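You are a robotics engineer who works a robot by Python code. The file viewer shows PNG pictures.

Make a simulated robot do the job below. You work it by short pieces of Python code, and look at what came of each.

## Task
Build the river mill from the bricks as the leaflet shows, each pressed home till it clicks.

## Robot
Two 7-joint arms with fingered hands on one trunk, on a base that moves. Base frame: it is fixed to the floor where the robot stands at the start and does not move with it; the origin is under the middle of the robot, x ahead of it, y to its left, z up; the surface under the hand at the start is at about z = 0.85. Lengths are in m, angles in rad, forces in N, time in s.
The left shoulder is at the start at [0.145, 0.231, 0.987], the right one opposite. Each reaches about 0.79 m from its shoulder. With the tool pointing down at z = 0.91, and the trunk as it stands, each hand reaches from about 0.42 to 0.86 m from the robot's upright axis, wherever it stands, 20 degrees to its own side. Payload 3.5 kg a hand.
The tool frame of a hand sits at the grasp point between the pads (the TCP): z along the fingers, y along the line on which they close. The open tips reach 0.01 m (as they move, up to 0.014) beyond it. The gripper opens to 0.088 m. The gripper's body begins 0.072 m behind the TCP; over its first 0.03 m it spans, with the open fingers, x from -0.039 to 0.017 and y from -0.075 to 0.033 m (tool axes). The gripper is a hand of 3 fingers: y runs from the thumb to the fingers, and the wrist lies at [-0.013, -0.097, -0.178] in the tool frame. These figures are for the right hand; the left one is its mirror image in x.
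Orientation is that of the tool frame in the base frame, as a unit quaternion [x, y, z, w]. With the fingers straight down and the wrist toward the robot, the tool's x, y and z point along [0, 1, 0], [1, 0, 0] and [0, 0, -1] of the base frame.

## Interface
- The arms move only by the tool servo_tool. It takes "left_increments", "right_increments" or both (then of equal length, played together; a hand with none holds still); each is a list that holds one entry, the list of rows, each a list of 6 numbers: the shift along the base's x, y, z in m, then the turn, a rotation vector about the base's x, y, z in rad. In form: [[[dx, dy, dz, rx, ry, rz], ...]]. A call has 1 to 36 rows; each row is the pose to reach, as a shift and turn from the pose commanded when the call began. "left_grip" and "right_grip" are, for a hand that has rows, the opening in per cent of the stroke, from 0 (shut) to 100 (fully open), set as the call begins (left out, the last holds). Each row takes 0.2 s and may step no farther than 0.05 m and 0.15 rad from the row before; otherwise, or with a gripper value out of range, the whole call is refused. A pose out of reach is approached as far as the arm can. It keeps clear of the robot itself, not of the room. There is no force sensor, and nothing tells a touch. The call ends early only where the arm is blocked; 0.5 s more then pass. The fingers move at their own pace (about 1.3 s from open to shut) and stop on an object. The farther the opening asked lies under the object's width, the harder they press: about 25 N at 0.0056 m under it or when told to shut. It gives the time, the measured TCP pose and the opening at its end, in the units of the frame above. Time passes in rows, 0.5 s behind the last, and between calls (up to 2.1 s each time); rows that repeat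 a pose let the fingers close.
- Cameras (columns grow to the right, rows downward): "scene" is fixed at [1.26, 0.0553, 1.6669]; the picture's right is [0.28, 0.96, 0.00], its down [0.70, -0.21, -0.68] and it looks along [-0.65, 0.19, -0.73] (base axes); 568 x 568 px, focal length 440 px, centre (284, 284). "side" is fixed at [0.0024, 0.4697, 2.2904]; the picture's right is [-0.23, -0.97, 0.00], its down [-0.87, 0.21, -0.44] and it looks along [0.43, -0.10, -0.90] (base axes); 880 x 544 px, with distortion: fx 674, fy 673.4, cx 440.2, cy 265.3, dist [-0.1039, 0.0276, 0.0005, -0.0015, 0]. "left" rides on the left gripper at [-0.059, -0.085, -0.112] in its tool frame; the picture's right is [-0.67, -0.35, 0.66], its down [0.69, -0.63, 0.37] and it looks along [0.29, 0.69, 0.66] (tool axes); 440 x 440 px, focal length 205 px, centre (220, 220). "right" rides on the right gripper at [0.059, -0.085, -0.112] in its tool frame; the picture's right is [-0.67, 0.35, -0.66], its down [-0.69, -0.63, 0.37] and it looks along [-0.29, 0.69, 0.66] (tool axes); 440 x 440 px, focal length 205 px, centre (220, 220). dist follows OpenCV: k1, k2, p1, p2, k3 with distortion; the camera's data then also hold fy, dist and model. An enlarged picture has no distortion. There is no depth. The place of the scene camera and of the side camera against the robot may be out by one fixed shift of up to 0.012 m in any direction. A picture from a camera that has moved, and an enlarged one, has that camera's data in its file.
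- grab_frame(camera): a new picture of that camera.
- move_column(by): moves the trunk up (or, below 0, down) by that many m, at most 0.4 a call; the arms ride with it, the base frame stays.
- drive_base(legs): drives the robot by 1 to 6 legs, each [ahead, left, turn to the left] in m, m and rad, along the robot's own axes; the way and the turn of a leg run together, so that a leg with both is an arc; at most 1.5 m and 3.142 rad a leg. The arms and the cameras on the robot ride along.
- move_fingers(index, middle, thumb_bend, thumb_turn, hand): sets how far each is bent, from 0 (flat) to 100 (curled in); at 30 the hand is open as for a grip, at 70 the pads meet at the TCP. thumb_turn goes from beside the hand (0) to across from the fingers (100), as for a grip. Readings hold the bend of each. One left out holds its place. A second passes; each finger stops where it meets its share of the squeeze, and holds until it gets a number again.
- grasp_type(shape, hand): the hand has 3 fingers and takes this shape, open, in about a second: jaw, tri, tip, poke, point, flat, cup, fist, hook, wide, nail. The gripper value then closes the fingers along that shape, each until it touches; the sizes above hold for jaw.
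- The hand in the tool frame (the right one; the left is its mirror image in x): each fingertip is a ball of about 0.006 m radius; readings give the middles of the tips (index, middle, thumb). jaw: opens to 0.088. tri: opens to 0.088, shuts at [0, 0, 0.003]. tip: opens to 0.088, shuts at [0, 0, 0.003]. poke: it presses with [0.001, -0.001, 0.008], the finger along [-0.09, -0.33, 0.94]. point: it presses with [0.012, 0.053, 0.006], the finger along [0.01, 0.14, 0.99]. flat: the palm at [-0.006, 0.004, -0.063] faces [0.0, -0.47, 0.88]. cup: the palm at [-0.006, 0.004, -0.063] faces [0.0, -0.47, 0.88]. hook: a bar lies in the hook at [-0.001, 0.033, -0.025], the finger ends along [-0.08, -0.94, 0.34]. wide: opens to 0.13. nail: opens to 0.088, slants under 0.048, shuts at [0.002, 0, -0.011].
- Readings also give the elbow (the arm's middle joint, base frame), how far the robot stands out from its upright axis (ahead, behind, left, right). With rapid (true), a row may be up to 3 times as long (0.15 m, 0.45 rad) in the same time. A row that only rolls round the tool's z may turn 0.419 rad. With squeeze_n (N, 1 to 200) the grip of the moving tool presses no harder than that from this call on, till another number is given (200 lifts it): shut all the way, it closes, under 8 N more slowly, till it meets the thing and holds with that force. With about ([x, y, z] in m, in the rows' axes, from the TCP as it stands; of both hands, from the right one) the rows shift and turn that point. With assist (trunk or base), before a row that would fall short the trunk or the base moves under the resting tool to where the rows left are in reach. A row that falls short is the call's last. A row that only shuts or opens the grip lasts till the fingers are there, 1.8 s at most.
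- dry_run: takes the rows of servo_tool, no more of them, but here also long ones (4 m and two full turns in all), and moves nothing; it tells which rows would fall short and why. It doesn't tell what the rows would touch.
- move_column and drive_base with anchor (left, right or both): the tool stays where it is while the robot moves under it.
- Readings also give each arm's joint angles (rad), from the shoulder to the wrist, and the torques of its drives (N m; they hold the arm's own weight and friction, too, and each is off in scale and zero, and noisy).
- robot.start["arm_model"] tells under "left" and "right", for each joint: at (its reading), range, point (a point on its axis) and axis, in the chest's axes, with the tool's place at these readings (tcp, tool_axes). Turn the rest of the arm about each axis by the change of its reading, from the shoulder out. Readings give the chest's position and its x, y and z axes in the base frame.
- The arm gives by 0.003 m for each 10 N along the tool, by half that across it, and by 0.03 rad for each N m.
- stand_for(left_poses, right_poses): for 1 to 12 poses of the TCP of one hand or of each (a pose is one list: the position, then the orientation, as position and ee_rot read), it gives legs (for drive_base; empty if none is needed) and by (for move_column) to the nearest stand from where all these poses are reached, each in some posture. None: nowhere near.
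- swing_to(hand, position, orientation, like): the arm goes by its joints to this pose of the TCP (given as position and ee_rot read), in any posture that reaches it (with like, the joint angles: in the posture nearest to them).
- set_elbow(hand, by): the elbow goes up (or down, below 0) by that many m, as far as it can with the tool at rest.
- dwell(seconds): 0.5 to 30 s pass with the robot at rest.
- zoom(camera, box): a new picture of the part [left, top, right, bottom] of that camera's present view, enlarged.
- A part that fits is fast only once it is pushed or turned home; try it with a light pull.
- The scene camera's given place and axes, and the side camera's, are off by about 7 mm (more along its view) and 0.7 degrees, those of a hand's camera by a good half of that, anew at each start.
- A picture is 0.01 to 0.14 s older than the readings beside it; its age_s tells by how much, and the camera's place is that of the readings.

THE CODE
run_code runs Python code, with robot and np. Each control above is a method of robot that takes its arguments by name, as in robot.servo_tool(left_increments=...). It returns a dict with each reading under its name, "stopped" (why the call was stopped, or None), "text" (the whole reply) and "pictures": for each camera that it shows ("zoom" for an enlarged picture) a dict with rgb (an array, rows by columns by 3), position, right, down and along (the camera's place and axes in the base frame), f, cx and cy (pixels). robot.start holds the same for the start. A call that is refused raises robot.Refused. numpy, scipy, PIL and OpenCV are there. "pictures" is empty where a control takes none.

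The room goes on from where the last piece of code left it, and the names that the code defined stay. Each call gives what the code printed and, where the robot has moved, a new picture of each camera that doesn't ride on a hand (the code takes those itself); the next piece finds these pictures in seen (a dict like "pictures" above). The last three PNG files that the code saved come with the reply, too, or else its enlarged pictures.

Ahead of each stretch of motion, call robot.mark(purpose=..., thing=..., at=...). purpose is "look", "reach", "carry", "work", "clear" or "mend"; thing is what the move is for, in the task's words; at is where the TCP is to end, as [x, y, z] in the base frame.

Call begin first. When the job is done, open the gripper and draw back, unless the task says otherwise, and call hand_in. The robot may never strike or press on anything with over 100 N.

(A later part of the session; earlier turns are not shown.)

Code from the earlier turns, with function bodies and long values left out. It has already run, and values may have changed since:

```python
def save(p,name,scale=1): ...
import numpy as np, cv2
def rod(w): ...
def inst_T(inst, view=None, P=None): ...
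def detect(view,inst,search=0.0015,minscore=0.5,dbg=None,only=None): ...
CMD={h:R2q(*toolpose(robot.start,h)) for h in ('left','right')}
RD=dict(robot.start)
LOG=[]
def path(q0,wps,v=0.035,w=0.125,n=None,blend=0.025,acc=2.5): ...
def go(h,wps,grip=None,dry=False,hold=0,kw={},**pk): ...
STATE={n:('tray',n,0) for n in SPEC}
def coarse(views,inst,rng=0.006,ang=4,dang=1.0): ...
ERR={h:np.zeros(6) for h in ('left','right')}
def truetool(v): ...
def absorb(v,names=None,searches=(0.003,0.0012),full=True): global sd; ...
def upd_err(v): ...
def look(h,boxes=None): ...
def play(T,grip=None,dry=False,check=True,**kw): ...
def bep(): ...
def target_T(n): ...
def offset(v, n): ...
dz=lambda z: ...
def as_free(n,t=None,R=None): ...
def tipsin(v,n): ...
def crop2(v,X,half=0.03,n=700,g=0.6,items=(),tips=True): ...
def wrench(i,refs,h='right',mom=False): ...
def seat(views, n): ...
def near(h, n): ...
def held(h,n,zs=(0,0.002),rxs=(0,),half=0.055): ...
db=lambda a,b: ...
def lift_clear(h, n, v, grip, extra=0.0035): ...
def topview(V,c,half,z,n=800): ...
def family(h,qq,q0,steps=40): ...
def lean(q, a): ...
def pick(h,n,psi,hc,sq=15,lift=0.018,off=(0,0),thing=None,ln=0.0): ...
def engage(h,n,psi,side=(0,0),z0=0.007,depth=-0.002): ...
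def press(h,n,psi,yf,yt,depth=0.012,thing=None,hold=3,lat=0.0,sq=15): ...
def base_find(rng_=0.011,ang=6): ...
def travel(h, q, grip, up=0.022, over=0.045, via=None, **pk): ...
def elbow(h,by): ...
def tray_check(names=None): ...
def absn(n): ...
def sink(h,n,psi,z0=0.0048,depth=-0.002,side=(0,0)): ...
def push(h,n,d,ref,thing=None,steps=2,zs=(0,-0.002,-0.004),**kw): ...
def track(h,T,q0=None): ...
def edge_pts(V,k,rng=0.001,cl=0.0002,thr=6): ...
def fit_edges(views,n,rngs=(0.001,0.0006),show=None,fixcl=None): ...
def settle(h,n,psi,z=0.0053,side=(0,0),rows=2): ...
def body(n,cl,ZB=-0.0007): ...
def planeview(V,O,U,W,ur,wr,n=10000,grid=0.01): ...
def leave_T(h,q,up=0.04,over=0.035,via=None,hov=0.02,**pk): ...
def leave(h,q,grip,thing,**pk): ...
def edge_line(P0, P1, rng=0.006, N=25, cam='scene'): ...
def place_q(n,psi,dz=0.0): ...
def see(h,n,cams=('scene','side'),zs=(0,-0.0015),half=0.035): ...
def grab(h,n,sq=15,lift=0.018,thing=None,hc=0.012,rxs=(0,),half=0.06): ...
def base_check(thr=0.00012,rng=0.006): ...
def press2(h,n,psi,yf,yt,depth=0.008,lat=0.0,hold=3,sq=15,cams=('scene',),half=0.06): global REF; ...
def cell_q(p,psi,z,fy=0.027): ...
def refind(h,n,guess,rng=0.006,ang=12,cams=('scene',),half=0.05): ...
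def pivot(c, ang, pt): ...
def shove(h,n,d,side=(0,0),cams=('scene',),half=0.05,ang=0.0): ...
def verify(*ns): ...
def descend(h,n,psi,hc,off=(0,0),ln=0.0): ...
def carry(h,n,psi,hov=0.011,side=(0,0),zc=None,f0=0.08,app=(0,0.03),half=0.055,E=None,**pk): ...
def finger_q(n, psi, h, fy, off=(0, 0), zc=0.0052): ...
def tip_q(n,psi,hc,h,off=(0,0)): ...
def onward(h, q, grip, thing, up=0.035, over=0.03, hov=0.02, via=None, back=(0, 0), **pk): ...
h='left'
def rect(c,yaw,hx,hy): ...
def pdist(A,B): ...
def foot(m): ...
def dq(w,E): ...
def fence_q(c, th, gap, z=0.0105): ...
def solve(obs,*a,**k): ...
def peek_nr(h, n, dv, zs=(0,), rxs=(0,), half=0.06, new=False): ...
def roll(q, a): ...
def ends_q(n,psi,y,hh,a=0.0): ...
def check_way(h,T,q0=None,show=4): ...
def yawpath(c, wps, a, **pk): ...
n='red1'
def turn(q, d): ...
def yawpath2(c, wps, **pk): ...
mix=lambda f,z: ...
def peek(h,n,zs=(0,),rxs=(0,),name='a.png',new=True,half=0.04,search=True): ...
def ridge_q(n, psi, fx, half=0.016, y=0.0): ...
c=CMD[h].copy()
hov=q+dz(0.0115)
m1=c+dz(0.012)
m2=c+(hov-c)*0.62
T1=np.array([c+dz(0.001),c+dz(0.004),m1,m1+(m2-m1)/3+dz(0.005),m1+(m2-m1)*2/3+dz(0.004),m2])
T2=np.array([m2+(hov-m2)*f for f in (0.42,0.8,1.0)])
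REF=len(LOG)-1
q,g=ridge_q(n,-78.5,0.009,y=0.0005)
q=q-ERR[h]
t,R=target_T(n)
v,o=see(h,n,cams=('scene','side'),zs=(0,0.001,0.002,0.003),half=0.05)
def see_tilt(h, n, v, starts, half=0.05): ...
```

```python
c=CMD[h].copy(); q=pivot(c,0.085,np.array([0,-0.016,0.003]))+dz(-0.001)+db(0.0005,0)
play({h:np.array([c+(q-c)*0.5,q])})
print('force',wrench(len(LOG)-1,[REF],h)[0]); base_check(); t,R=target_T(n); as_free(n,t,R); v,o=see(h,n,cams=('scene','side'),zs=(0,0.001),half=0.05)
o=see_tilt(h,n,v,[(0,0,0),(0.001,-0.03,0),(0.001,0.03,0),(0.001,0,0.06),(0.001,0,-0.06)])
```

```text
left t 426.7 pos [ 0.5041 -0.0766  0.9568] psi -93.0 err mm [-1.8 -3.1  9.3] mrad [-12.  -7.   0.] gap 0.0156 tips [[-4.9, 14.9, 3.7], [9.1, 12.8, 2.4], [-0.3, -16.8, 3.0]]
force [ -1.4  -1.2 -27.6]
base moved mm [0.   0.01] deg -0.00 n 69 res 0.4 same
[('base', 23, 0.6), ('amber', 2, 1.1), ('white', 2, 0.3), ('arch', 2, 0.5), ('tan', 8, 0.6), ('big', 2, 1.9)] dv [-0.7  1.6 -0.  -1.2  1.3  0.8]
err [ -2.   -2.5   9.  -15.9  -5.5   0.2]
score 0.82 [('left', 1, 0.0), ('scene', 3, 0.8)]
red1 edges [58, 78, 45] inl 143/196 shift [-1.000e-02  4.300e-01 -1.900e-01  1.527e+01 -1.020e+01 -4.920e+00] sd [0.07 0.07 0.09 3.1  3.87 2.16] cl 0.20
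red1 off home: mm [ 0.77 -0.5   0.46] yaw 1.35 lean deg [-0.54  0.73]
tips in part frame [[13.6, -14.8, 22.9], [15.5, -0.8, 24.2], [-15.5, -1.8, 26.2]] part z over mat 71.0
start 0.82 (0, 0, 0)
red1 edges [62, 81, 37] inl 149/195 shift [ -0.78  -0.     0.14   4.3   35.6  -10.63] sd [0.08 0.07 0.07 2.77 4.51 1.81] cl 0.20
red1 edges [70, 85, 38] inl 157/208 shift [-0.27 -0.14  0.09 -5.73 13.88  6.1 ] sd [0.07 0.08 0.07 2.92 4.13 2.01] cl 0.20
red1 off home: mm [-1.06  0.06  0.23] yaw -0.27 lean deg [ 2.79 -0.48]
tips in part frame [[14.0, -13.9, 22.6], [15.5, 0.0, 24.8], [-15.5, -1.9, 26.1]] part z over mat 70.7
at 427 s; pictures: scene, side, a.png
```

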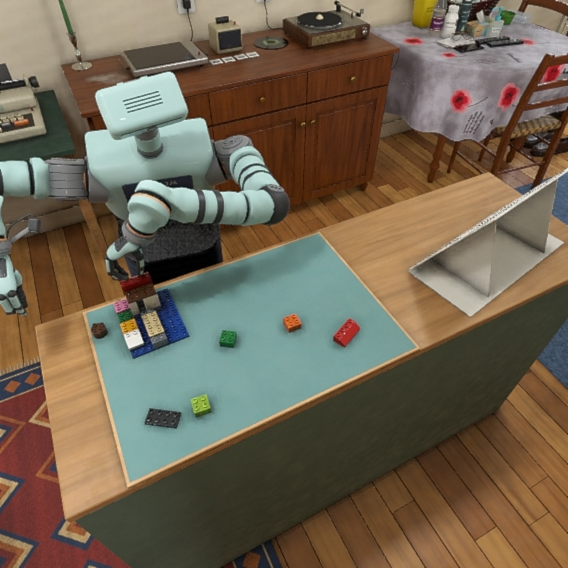

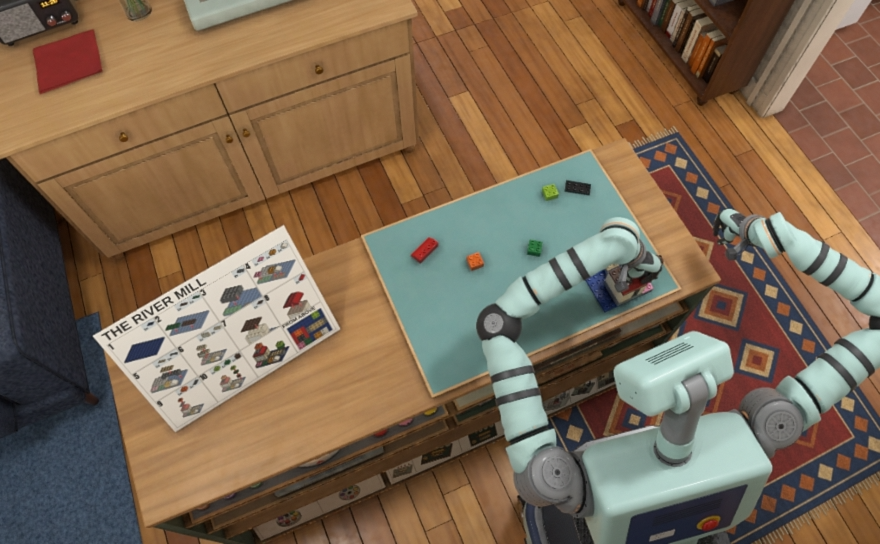

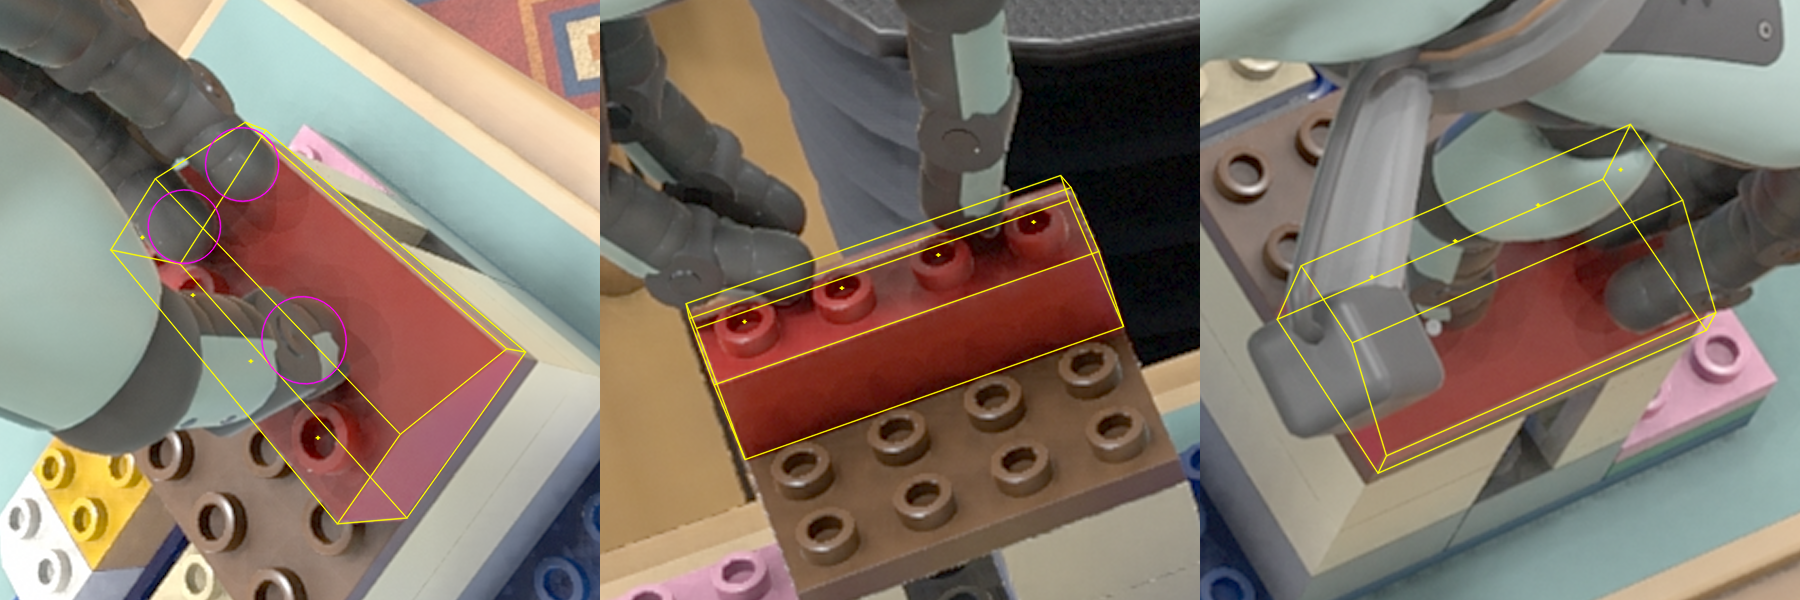

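```python
STATE[n]=('on',n,bep()); vv=v['vv']; seat(vv[1:2],n)
t0,_=target_T(n); save(np.hstack([crop2(V_,t0+[0,0,0.006],0.045,600,items=[STATE[n]],tips=False) for V_ in vv]),'a.png')
save(np.hstack([crop2(V_,t0+[0,0,0.006],0.045,600,tips=False) for V_ in vv]),'b.png')
```

```text
red1 seat: z -0.17 +- 1.22 lean [0.23 0.01] res [0.5 0.6 0.9 0.6]
at 427 s; pictures: a.png, b.png
```

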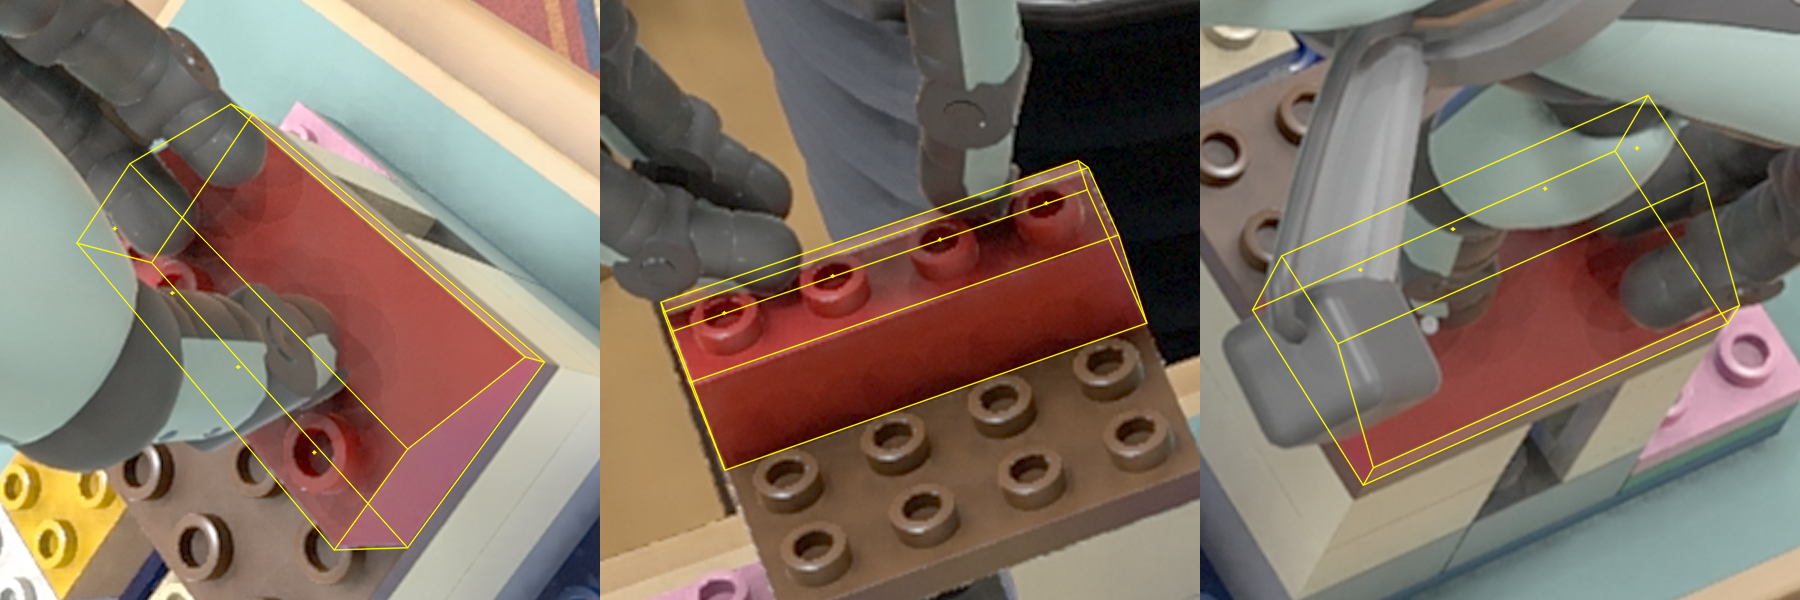

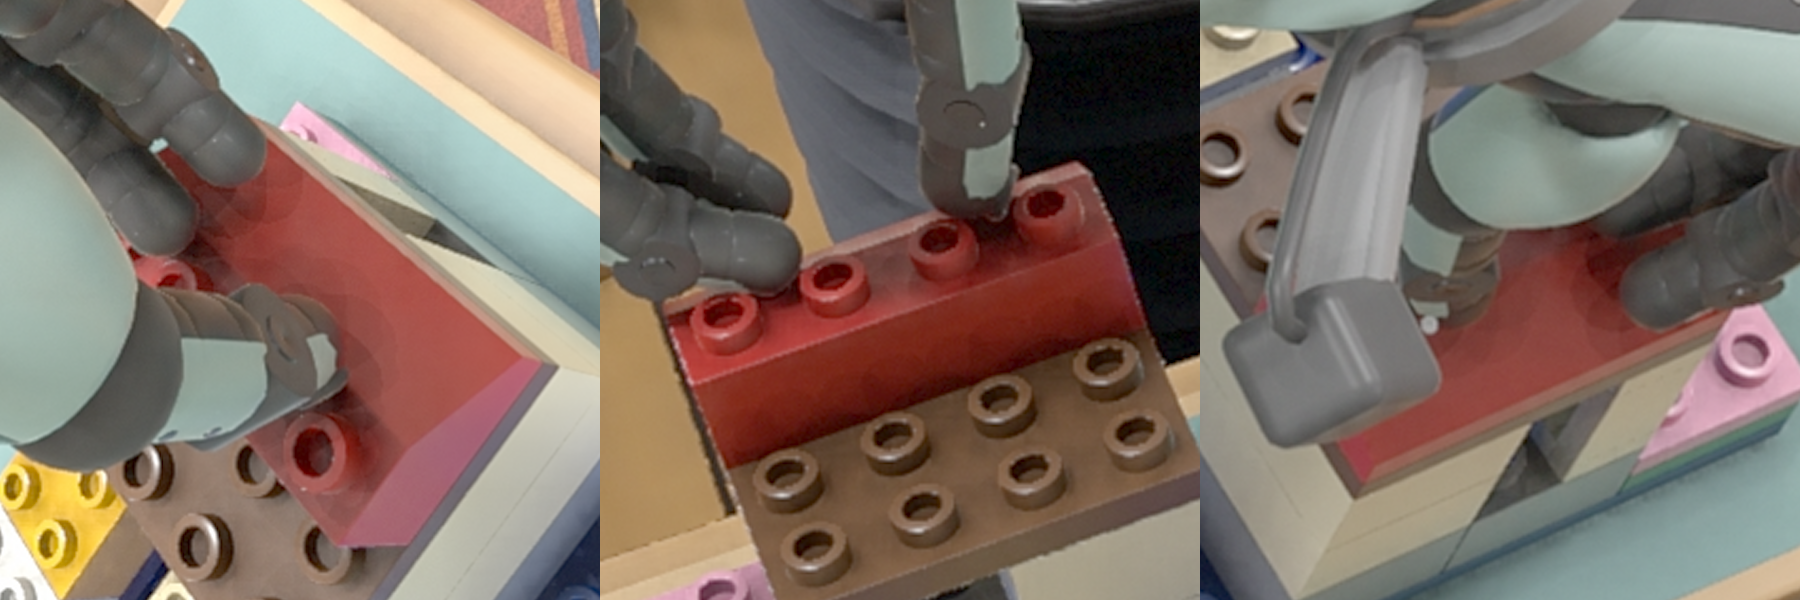

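```python
n='red2'; A2=-0.08; q=ends_q(n,-55,0.004,0.009,A2)-np.array([0.0005,-0.0015,-0.001,0.003,0,0]); c=CMD[h].copy(); print(q)
T=path(c,[c+dz(0.035),q+dz(0.055),q+dz(0.022),q],blend=0.015); tr=check_way(h,T); play({h:T},dry=True)
```

```text
[ 0.72864721  0.3524497   0.87070722  0.04302006 -0.06543817 -0.95788566]
rows 19 elbow min 0.984 margin (np.float64(0.47), np.int64(5))
   0 [ 0.51 -0.07  0.96  0.09  0.   -1.62] [ 2.    0.62 -0.93  1.5   2.34 -1.71  0.27] [0.44 0.26 1.03]
   4 [ 0.55  0.02  0.97  0.08 -0.01 -1.48] [ 1.94  0.83 -0.88  1.52  2.38 -1.76  0.24] [0.43 0.32 1.03]
   8 [ 0.62  0.14  0.95  0.07 -0.03 -1.3 ] [ 1.79  1.04 -0.81  1.43  2.36 -1.77  0.09] [0.4  0.39 1.01]
   12 [ 0.68  0.26  0.94  0.05 -0.05 -1.11] [ 1.72  1.11 -0.75  1.13  2.32 -1.78 -0.13] [0.38 0.41 1.01]
   16 [ 0.73  0.35  0.9   0.04 -0.07 -0.96] [ 1.73  1.03 -0.72  0.64  2.22 -1.75 -0.45] [0.4  0.39 1.  ]
   18 [ 0.73  0.35  0.87  0.04 -0.07 -0.96] [ 1.66  1.03 -0.72  0.7   2.21 -1.68 -0.47] [0.39 0.4  0.98]
DRY 19 ok
at 427 s; pictures: scene, side
```

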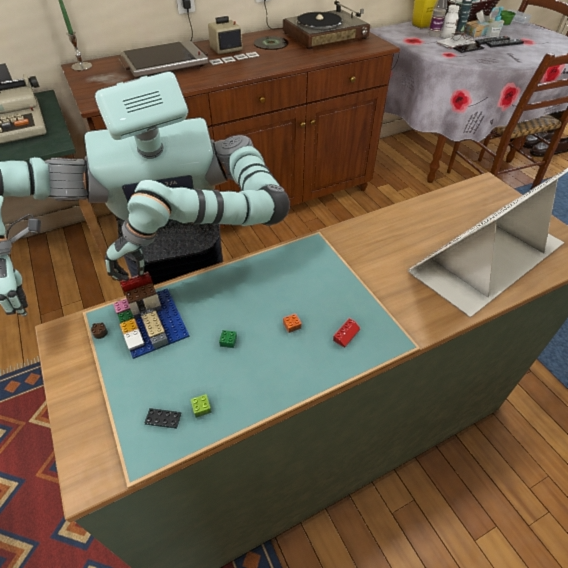

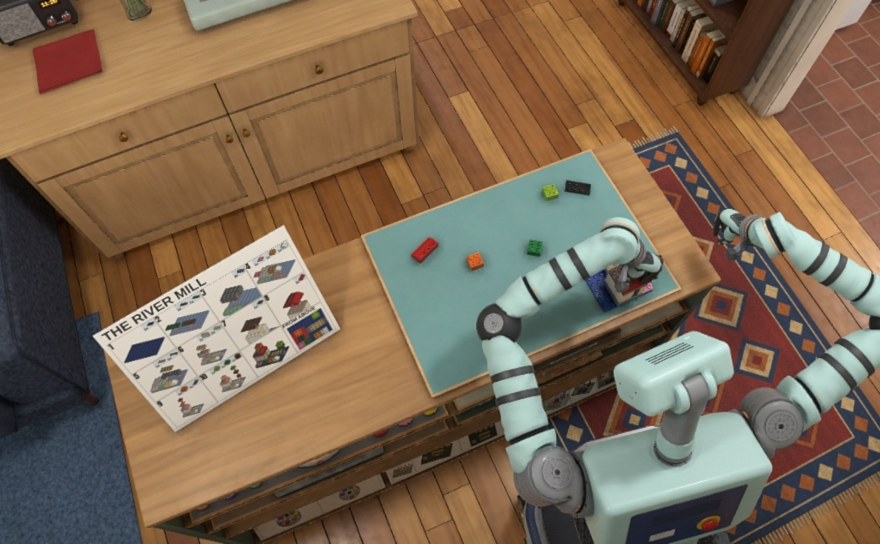

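```python
print(sorted((rd['left_elbow'][2],round(rd['t'])) for rd,_ in LOG)[:4])
onward(h,q,86,'second red roof slope',up=0.04,over=0.03,hov=0.022)
print(RD['left_joint angles']); verify('red1'); v=near(h,n)
```

```text
[(0.9211, 204), (0.935, 185), (0.9355, 184), (0.9481, 183)]
rows 20 elbow min 1.00 margin 0.46
DRY 20 ok
left t 428.0 pos [ 0.5176 -0.052   0.9837] psi -90.9 err mm [ 0.2 -0.4 -0.5] mrad [ 0. -4.  2.] gap 0.0164 tips [[-4.9, 14.9, 3.7], [9.2, 15.2, 3.2], [-0.3, -15.8, 3.0]]
left t 432.4 pos [0.7289 0.3507 0.8925] psi -54.9 err mm [ 0.3 -1.7 -0.2] mrad [-0.  3. -1.] gap 0.0738 tips [[-5.2, 43.5, 3.1], [10.7, 42.6, 3.1], [-0.2, -43.9, 1.6]]
[0.3941, 0.4071, 0.9929]
[1.689, 1.065, -0.707, 0.808, 2.199, -1.723, -0.353]
base moved mm [ 0.23 -0.21] deg 0.17 n 70 res 0.4 NEW
red1 seat: z -0.11 +- 0.06 lean [0.06 0.06] res [0.4 0.4 0.1 0.3 0.2 0.  0.2 0.3]
[('orange', 4, 0.1)] dv [-1.2 -0.2 -0.  -0.2  0.7 -0.8]
err [-0.3 -1.7  0.2  3.1  0.6 -1.7]
red2 coarse [ 1.0908e+00 -3.0000e-04  0.0000e+00  0.0000e+00] [('left', 4, np.float64(0.4)), ('scene', 2, np.float64(3.1))] [0.733  0.3532 2.1826]
moved [ 0.3 -0.2 -1.1]
tips in part frame [[-42.9, 10.2, 31.7], [-42.0, -5.6, 32.9], [44.5, 5.3, 33.6]] part z over mat 0.0
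at 432 s; pictures: scene, side, a.png
```

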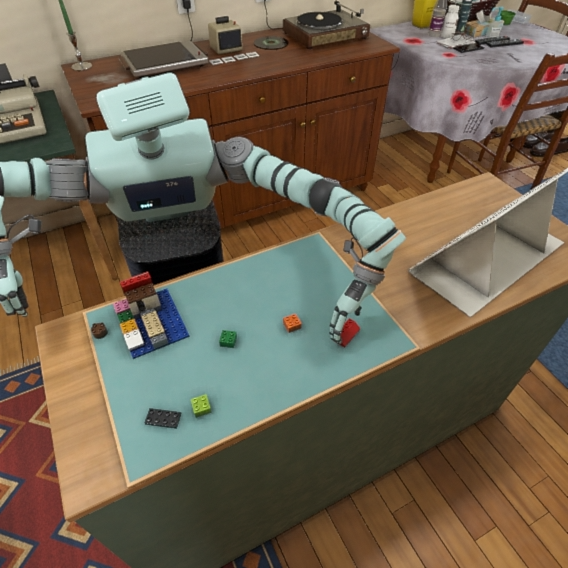

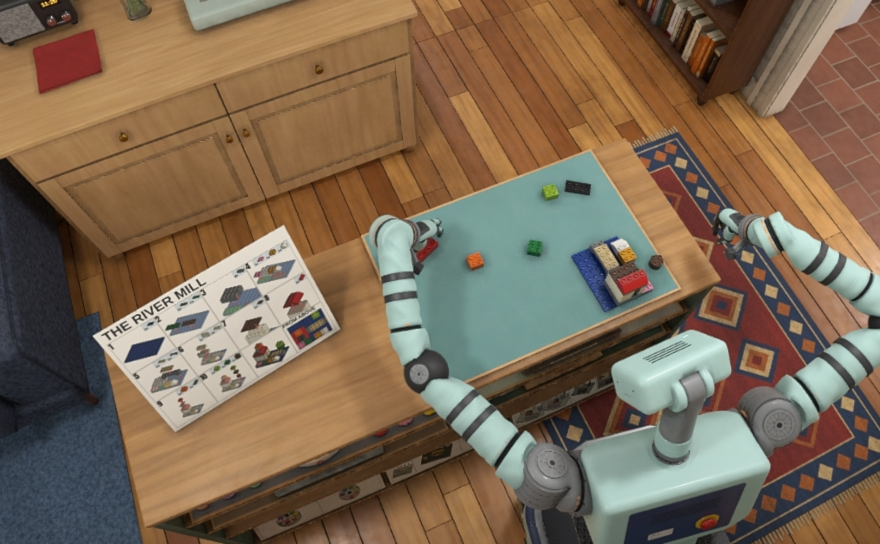

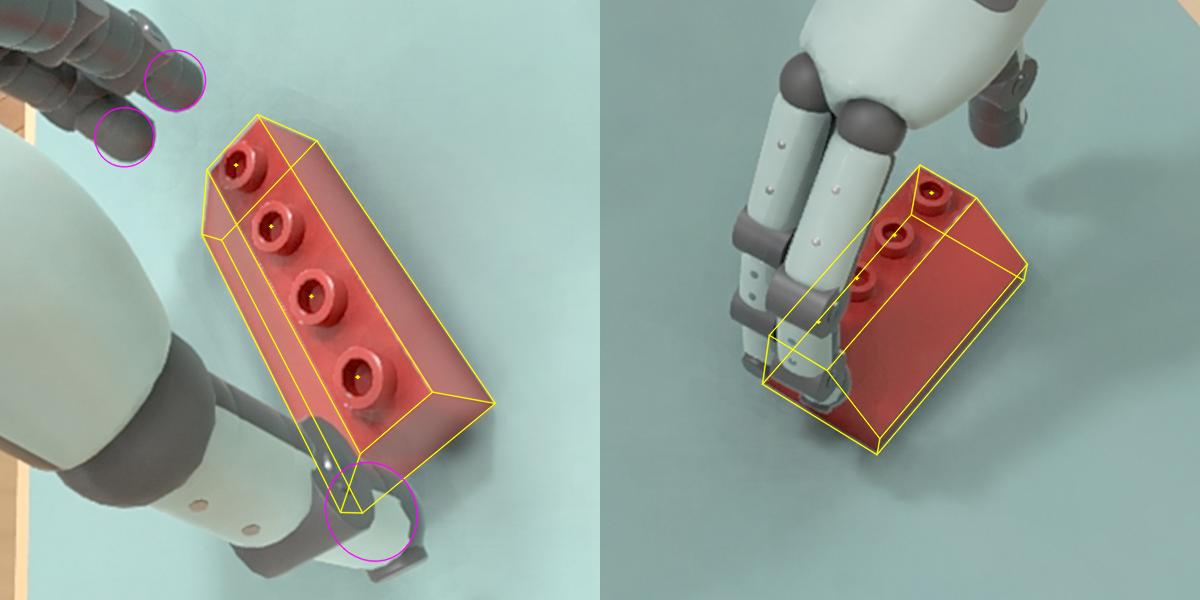

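```python
q=ends_q(n,-55,0.0043,0.0088,A2)-ERR[h]; c=CMD[h].copy(); m=q.copy(); m[2]=q[2]+0.7*(c[2]-q[2]); go(h,[m,q],n=3,blend=0)
v=look(h); absorb(v,[m for m in STATE if STATE[m][0] not in('hand','free')],full=False); print('err',(upd_err(v)*1e3).round(1)); tipsin(v,n)
tp,tR=truetool(v); t,R=inst_T(STATE[n]); P=((tp+v['tips']@tR.T)-t)@R
if 0.0072<P[:,2].mean()<0.0108 and 0.002<P[2,1]<0.0065:
    CAMS=('scene',); v=grab(h,n,15,0.022,'second red roof slope')
```

```text
left t 433.2 pos [0.7299 0.3506 0.8699] psi -54.9 err mm [ 0.3 -1.7  0.6] mrad [ 2.  3. -2.] gap 0.0738 tips [[-5.2, 43.5, 3.1], [10.7, 42.6, 3.1], [-0.2, -43.9, 1.6]]
[('red2', 4, 0.3), ('orange', 4, 0.2)] dv [-0.7 -0.7  0.3  0.8 -0.2 -2.4]
err [-0.5 -2.6 -0.2  2.4 -0.5 -2.5]
tips in part frame [[-44.2, 10.1, 8.0], [-43.3, -5.7, 9.2], [43.2, 5.2, 9.8]] part z over mat 0.0
left t 434.3 pos [0.7297 0.3508 0.8697] psi -54.9 err mm [ 0.1 -1.5  0.4] mrad [-0.  4. -2.] gap 0.0601 tips [[-4.8, 33.4, 2.4], [10.1, 33.7, 2.7], [1.1, -37.7, 3.3]]
[('orange', 4, 0.1)] dv [-0.9 -0.6  0.2 -0.3  0.3 -0.9]
left t 435.3 pos [0.7295 0.3495 0.8909] psi -54.9 err mm [-0.1 -2.8 -0.4] mrad [-0.  4. -2.] gap 0.059 tips [[-4.8, 33.4, 2.4], [10.1, 33.7, 2.7], [0.2, -36.9, 4.1]]
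[('orange', 4, 0.3), ('green', 1, 0.2)] dv [-0.1 -0.4 -0.3 -0.2  0.   0.4]
err [-1.5 -3.2 -0.4  1.1  0.3 -1.4]
search [0.9941 0.0012 0.     0.    ] [0 0 0 0 0 0]
red2 in hand [('left', 4, 0.5), ('scene', 1, 1.2)] t [ 4.23 -1.33 11.51] rot deg [-0.04  0.07  0.6 ] sd [4.18 0.11 1.12] [ 0.2  10.33  0.14]
red2 edges [86, 65] inl 153/168 shift [ 0.32  0.07 -0.19 -3.64 13.87  1.51] sd [0.05 0.08 0.06 2.47 2.91 1.35] cl 0.45
tips in part frame [[-34.8, 9.4, 8.3], [-34.9, -5.5, 8.9], [35.6, 5.3, 7.0]] part z over mat 22.3
at 435 s; pictures: scene, side, a.png
```

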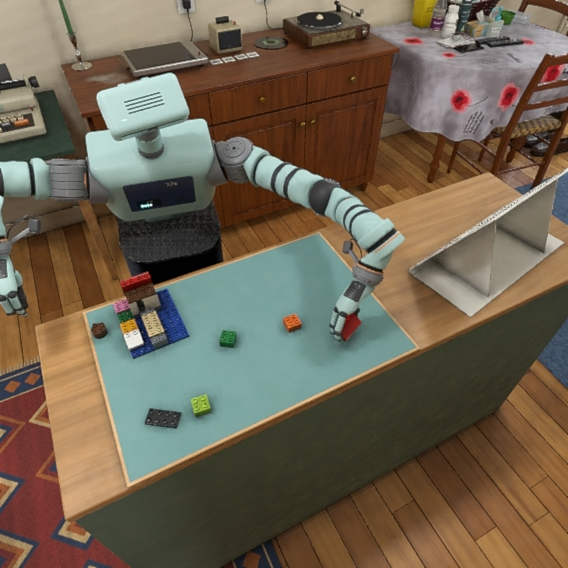

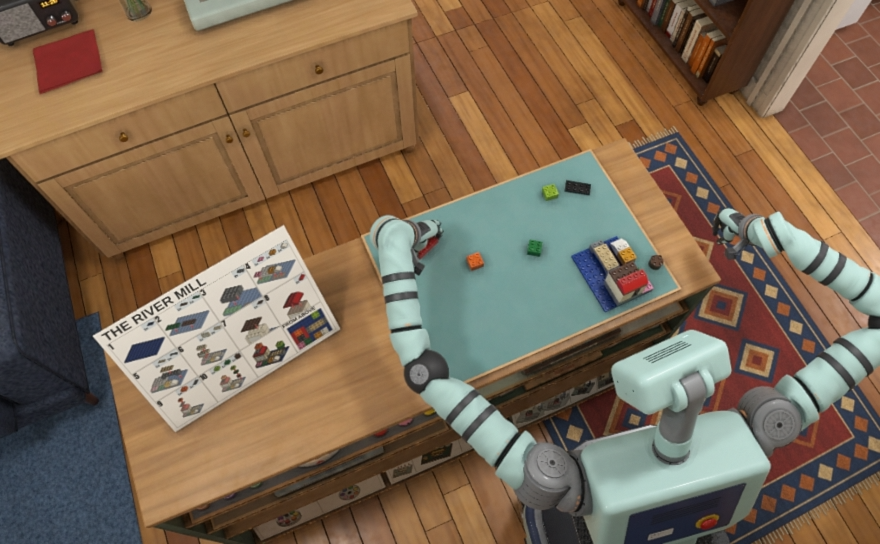

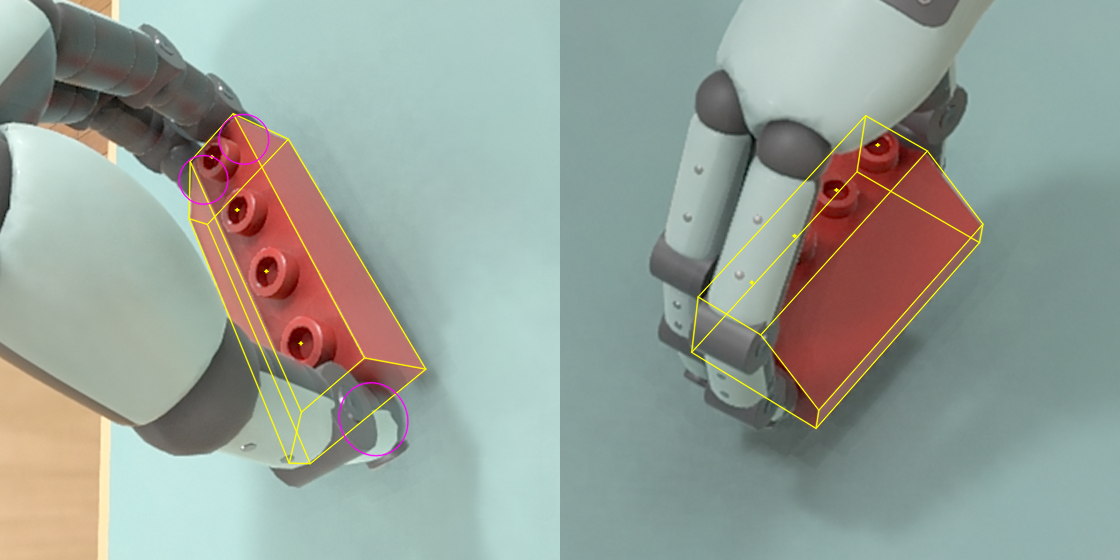

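```python
CAMS=('scene','side')
v,o=carry(h,n,-78.5,hov=0.012,side=(0.005,0),app=(0.022,0.006),E=np.array([-0.0004,-0.0003,-0.0007,-0.004,-0.004,0.002]),half=0.055)
```

```text
rows 17 elbow min 0.99 margin 0.62
left t 439.7 pos [ 0.5404 -0.07    0.9514] psi -77.6 err mm [-0.8 -1.2 -0.5] mrad [ 0. -6.  3.] gap 0.0589 tips [[-4.8, 33.4, 2.4], [10.1, 33.7, 2.7], [0.2, -36.9, 4.1]]
[0.4407, 0.2692, 1.0297]
base moved mm [-0.03 -0.  ] deg -0.00 n 63 res 0.3 same
[('base', 23, 0.3), ('arch', 2, 0.3), ('tan', 2, 0.9), ('red1', 4, 0.6), ('lime', 2, 0.7)] dv [-0.6  0.8 -0.9 -1.6  1.2  1.5]
err [-1.7 -0.9 -1.1 -1.2 -5.1  1.6]
search [1.5249 0.     0.     0.    ] [0 0 0 0 0 0]
red2 in hand [('left', 4, 0.5), ('scene', 4, 0.8), ('side', 1, 1.1)] t [ 4.44 -1.39 11.27] rot deg [-0.02  0.92  0.42] sd [4.16 0.07 1.18] [ 0.13 10.33  0.1 ]
red2 edges [75, 75, 56] inl 194/231 shift [ 0.12  0.05  0.01 -0.87  3.82 -1.5 ] sd [0.06 0.05 0.04 1.84 3.18 1.17] cl 0.20
tips in part frame [[-34.8, 9.6, 8.4], [-35.0, -5.3, 8.9], [35.5, 5.0, 6.9]] part z over mat 82.1
red2 off home: mm [ 3.64 -0.22 11.63] yaw 0.35 lean deg [-0.37 -0.29]
at 440 s; pictures: scene, side, a.png
```

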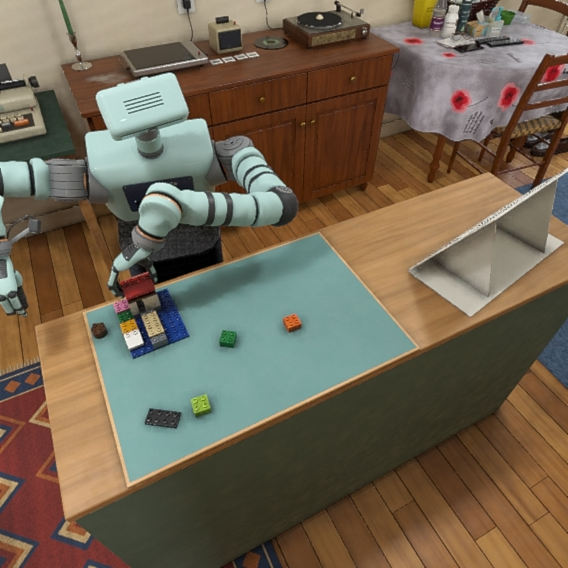

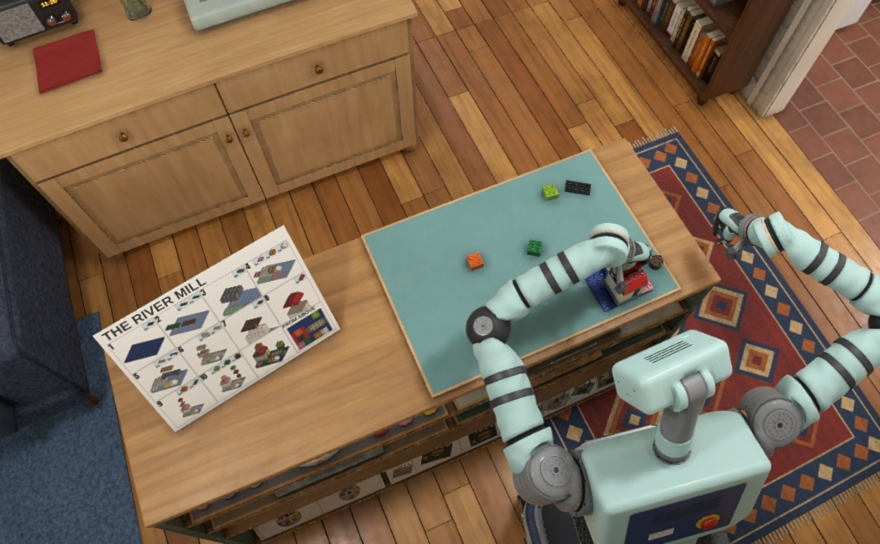

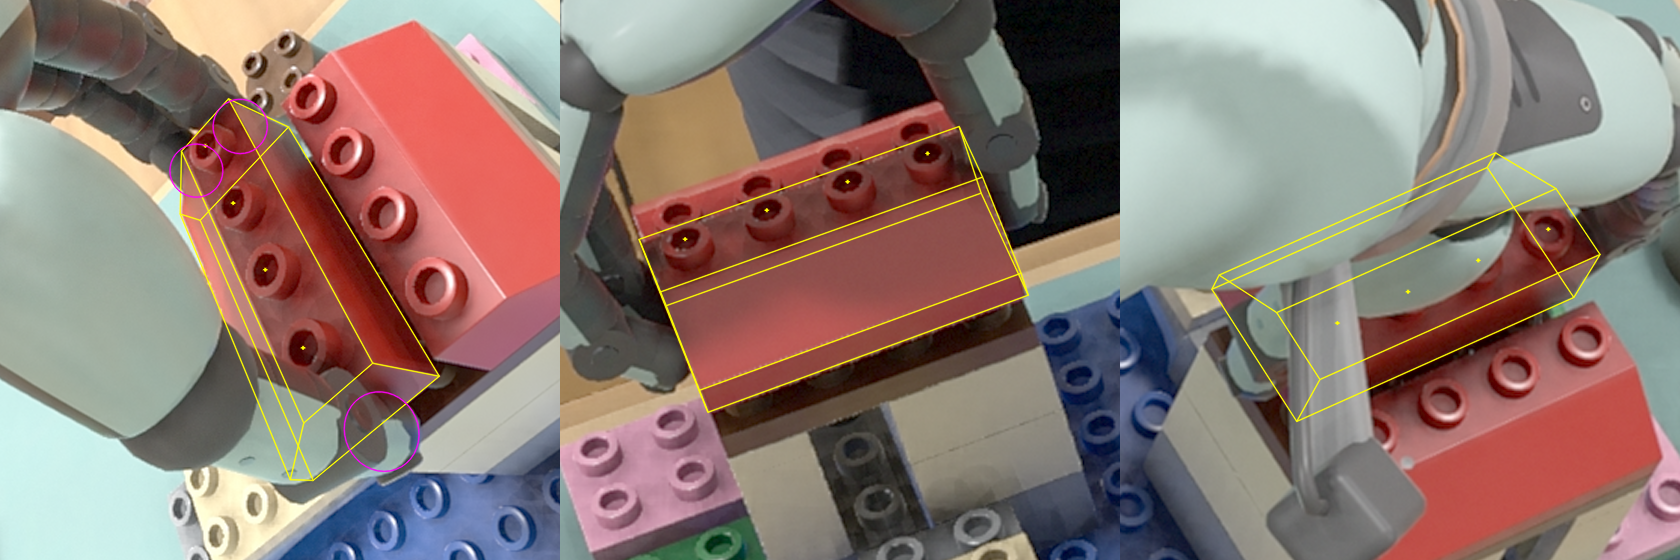

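```python
v,o=settle(h,n,-78.5,z=0.0058,side=(0.0008,0))
```

```text
left t 440.4 pos [ 0.5378 -0.0709  0.9456] psi -78.2 err mm [-0.6 -1.9 -0.5] mrad [-4. -9. -1.] gap 0.0589 tips [[-4.8, 33.4, 2.4], [10.1, 33.7, 2.7], [0.2, -36.9, 4.1]]
[('base', 23, 0.5), ('arch', 2, 0.6), ('tan', 2, 0.8), ('red1', 4, 0.5)] dv [-0.9  0.6 -1.2 -2.2  1.3  2.6]
err [-1.2 -0.4 -0.5 -4.5 -8.6 -0.5]
search [1.5829 0.     0.     0.    ] [0 0 0 0 0 0]
red2 in hand [('left', 4, 1.0), ('scene', 4, 1.1), ('side', 1, 1.0)] t [ 4.5  -1.4  11.18] rot deg [-0.05  1.16  0.45] sd [4.16 0.07 1.2 ] [ 0.14 10.33  0.1 ]
red2 edges [74, 73, 57] inl 196/229 shift [-0.02  0.03 -0.   -1.29 -0.1  -1.98] sd [0.06 0.05 0.03 1.72 3.23 1.18] cl 0.20
tips in part frame [[-34.8, 9.5, 8.2], [-35.0, -5.4, 8.8], [35.5, 4.9, 6.8]] part z over mat 77.1
red2 off home: mm [1.28 0.38 6.57] yaw -0.13 lean deg [-0.17  0.27]
at 440 s; pictures: scene, side, a.png
```

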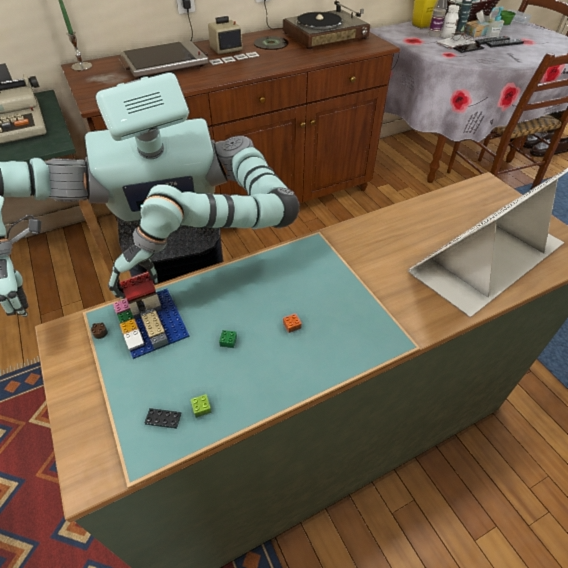

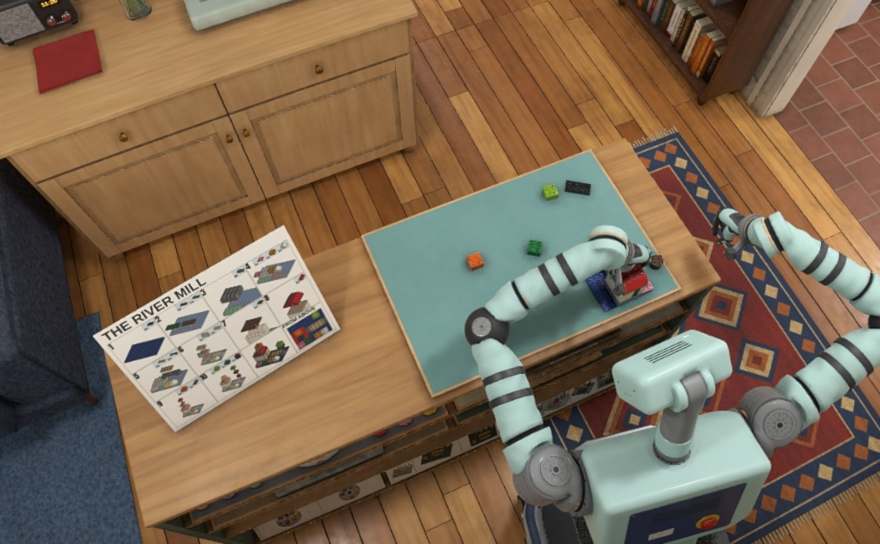

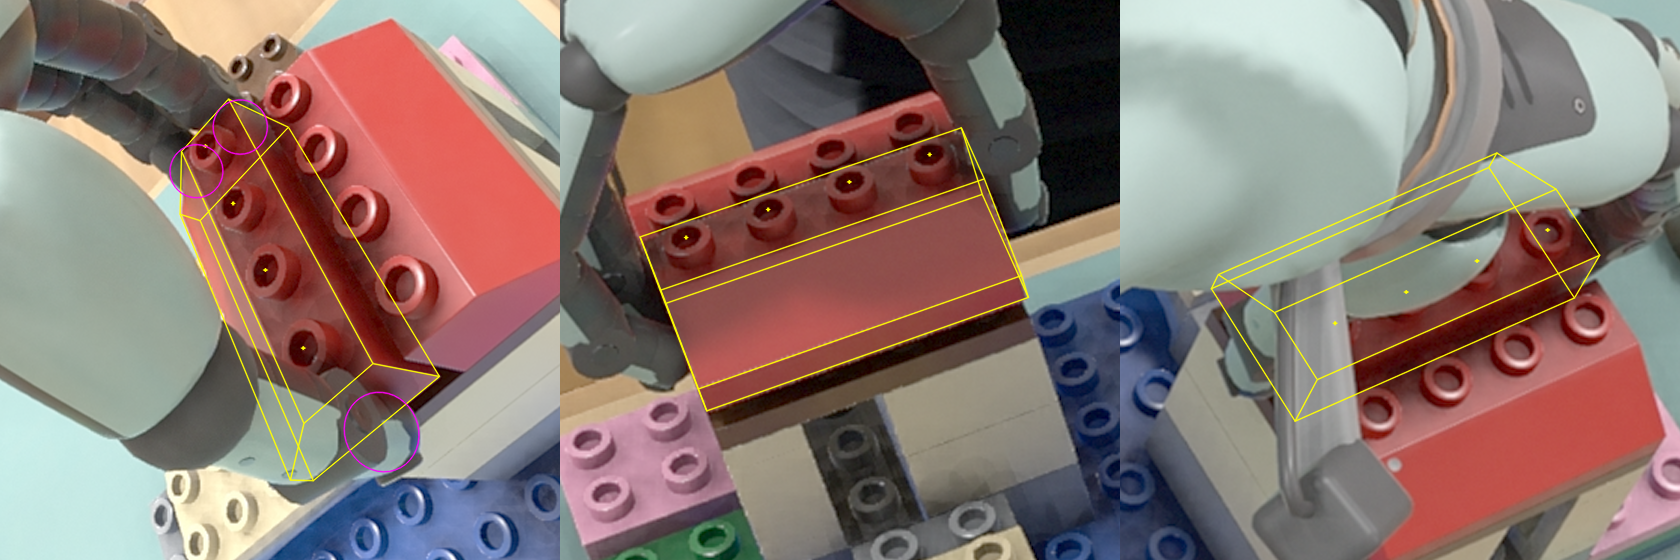

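```python
REF=len(LOG)-1
q=place_q(n,-78.5,0)-ERR[h]
play({h:np.array([q+dz(0.0052)+db(0.0002,0),q+dz(0.0035),q+dz(0.0008),q+dz(-0.0015)])})
print('force',wrench(len(LOG)-1,[REF],h)[0]); base_check(); v=peek(h,n,zs=(0,-0.002),new=False,half=0.055); o=offset(v,n)
```

```text
left t 441.5 pos [ 0.5354 -0.0704  0.9412] psi -78.1 err mm [-1.8 -0.7  3.1] mrad [-7. -4. -1.] gap 0.0589 tips [[-4.8, 33.4, 2.4], [10.1, 33.7, 2.7], [0.2, -36.9, 4.1]]
force [  2.4   0.1 -12.2]
base moved mm [-0.11  0.03] deg -0.02 n 62 res 0.3 NEW
[('base', 23, 0.4), ('arch', 2, 0.2), ('tan', 3, 0.4), ('red1', 4, 0.4)] dv [-0.3  0.2 -1.7 -2.3 -0.1 -0.7]
err [-2.  -0.5  3.1 -8.8 -5.6 -1.6]
search [ 7.835e-01 -6.000e-04 -6.000e-04  0.000e+00] [0 0 0 0 0 0]
red2 in hand [('left', 3, 0.5), ('scene', 4, 0.7)] t [ 4.54 -1.35 10.27] rot deg [-0.01  0.98  0.29] sd [4.16 0.08 1.19] [ 0.17 10.33  0.15]
red2 edges [70, 71, 58] inl 192/220 shift [ 0.44  0.05 -0.16 -1.35 18.44 -0.78] sd [0.08 0.05 0.04 1.69 3.66 1.21] cl 0.20
tips in part frame [[-34.7, 9.9, 7.3], [-35.0, -5.0, 7.7], [35.6, 5.2, 5.8]] part z over mat 73.7
red2 off home: mm [-0.26 -0.11  3.15] yaw 0.04 lean deg [-0.67  0.17]
at 441 s; pictures: scene, side, a.png
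```

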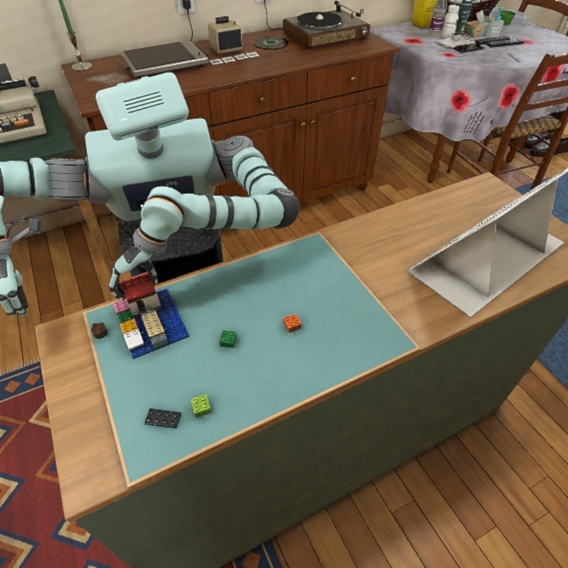

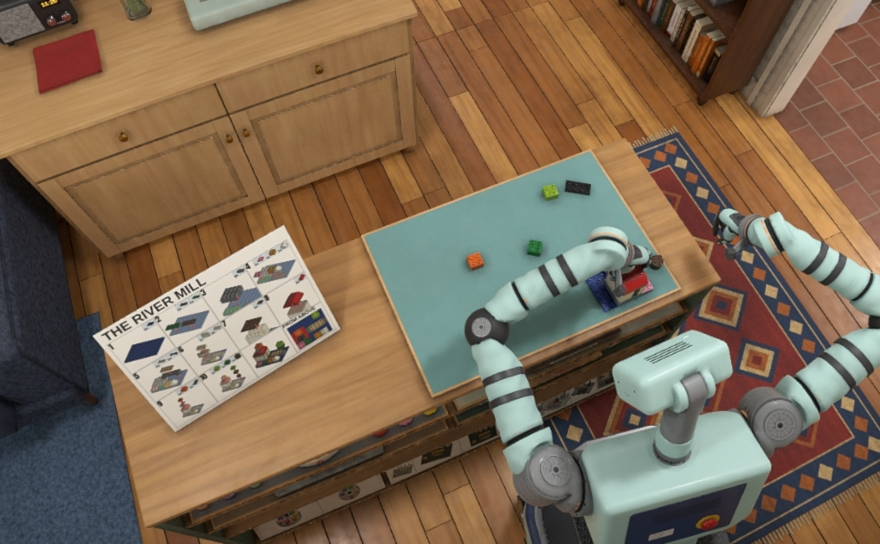

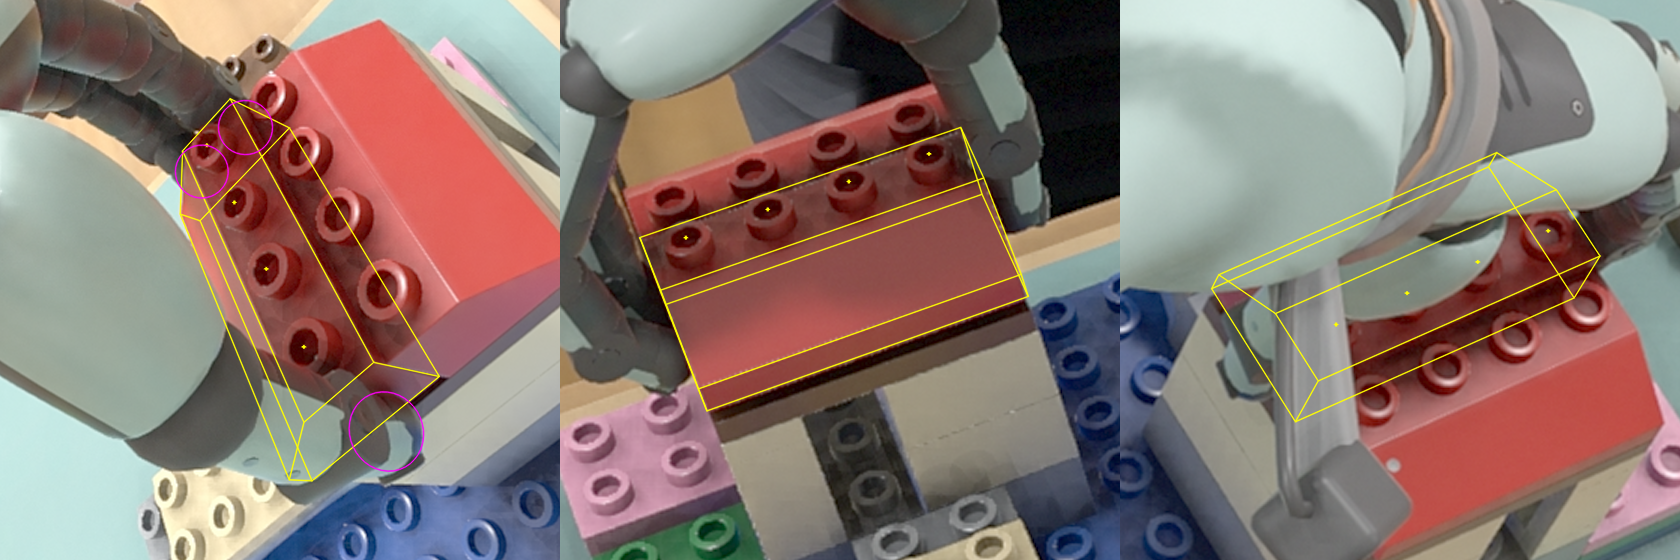

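```python
q,g=ridge_q(n,-78.5,-0.005,y=0.0003); E=np.array([-0.001,-0.0004,-0.0006,-0.004,-0.006,0.0]); q=pivot(q,0.035,np.array([0,0,0.003]))-E; c=CMD[h].copy(); print(q-c,g)
hov=q+dz(0.0115); m2=c+(hov-c)*0.5; m2[2]=hov[2]+0.002
T1=np.array([c+dz(0.001),c+dz(0.005),c+dz(0.016),c+(m2-c)*0.5+dz(0.012),m2]); T2=np.array([m2+(hov-m2)*f for f in (0.42,0.8,1.0)]); print(T1[:,2]-c[2])
robot.mark(purpose='work',thing='second red roof slope',at=[float(x) for x in (q+dz(-0.008))[:3]])
play({h:T1},{h:82}); play({h:T2},{h:g}); REF=len(LOG)-1
base_check(); t,R=target_T(n); as_free(n,t+[0,0,0.003],R); v,o=see(h,n,cams=('scene',),zs=(0,0.001),half=0.05); upd_err(v)
```

```text
[0.00645719 0.00315301 0.0192468  0.02063116 0.06716902 0.1492388 ] 21.589786732834135
[0.001     0.005     0.016     0.0283734 0.0327468]
left t 442.8 pos [ 0.5403 -0.0687  0.9696] psi -73.8 err mm [-0.2 -0.6 -1.2] mrad [ 2. -3. -1.] gap 0.0712 tips [[-5.3, 41.9, 3.0], [10.5, 41.6, 2.8], [0.1, -42.5, 2.2]]
left t 443.9 pos [ 0.544  -0.068   0.9675] psi -69.4 err mm [ 0.3 -1.4 -1.3] mrad [-2. -6.  1.] gap 0.0237 tips [[-5.5, 16.9, 3.8], [10.2, 17.3, 3.4], [0.2, -19.0, 2.5]]
base moved mm [-0.02  0.01] deg -0.00 n 63 res 0.3 same
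[('base', 22, 0.6), ('amber', 1, 0.8), ('arch', 2, 0.6), ('tan', 3, 0.7), ('red1', 4, 0.5), ('round', 4, 0.5)] dv [-1.2  0.  -1.5 -2.8  0.3  2.1]
err [-0.9  0.  -1.1 -4.4 -5.  -0.5]
score 1.03 [('left', 4, 0.4), ('scene', 2, 0.2)]
red2 edges [84, 57] inl 142/160 shift [  0.74   0.17   0.32   6.97 -32.98   1.32] sd [0.07 0.05 0.05 2.21 3.49 1.27] cl 0.20
red2 off home: mm [ 0.32 -0.09  3.34] yaw 0.00 lean deg [-2.15  0.07]
tips in part frame [[-16.7, -0.4, 31.7], [-14.6, -16.0, 31.5], [19.6, -0.6, 34.3]] part z over mat 73.8
at 444 s; pictures: scene, side, a.png
```

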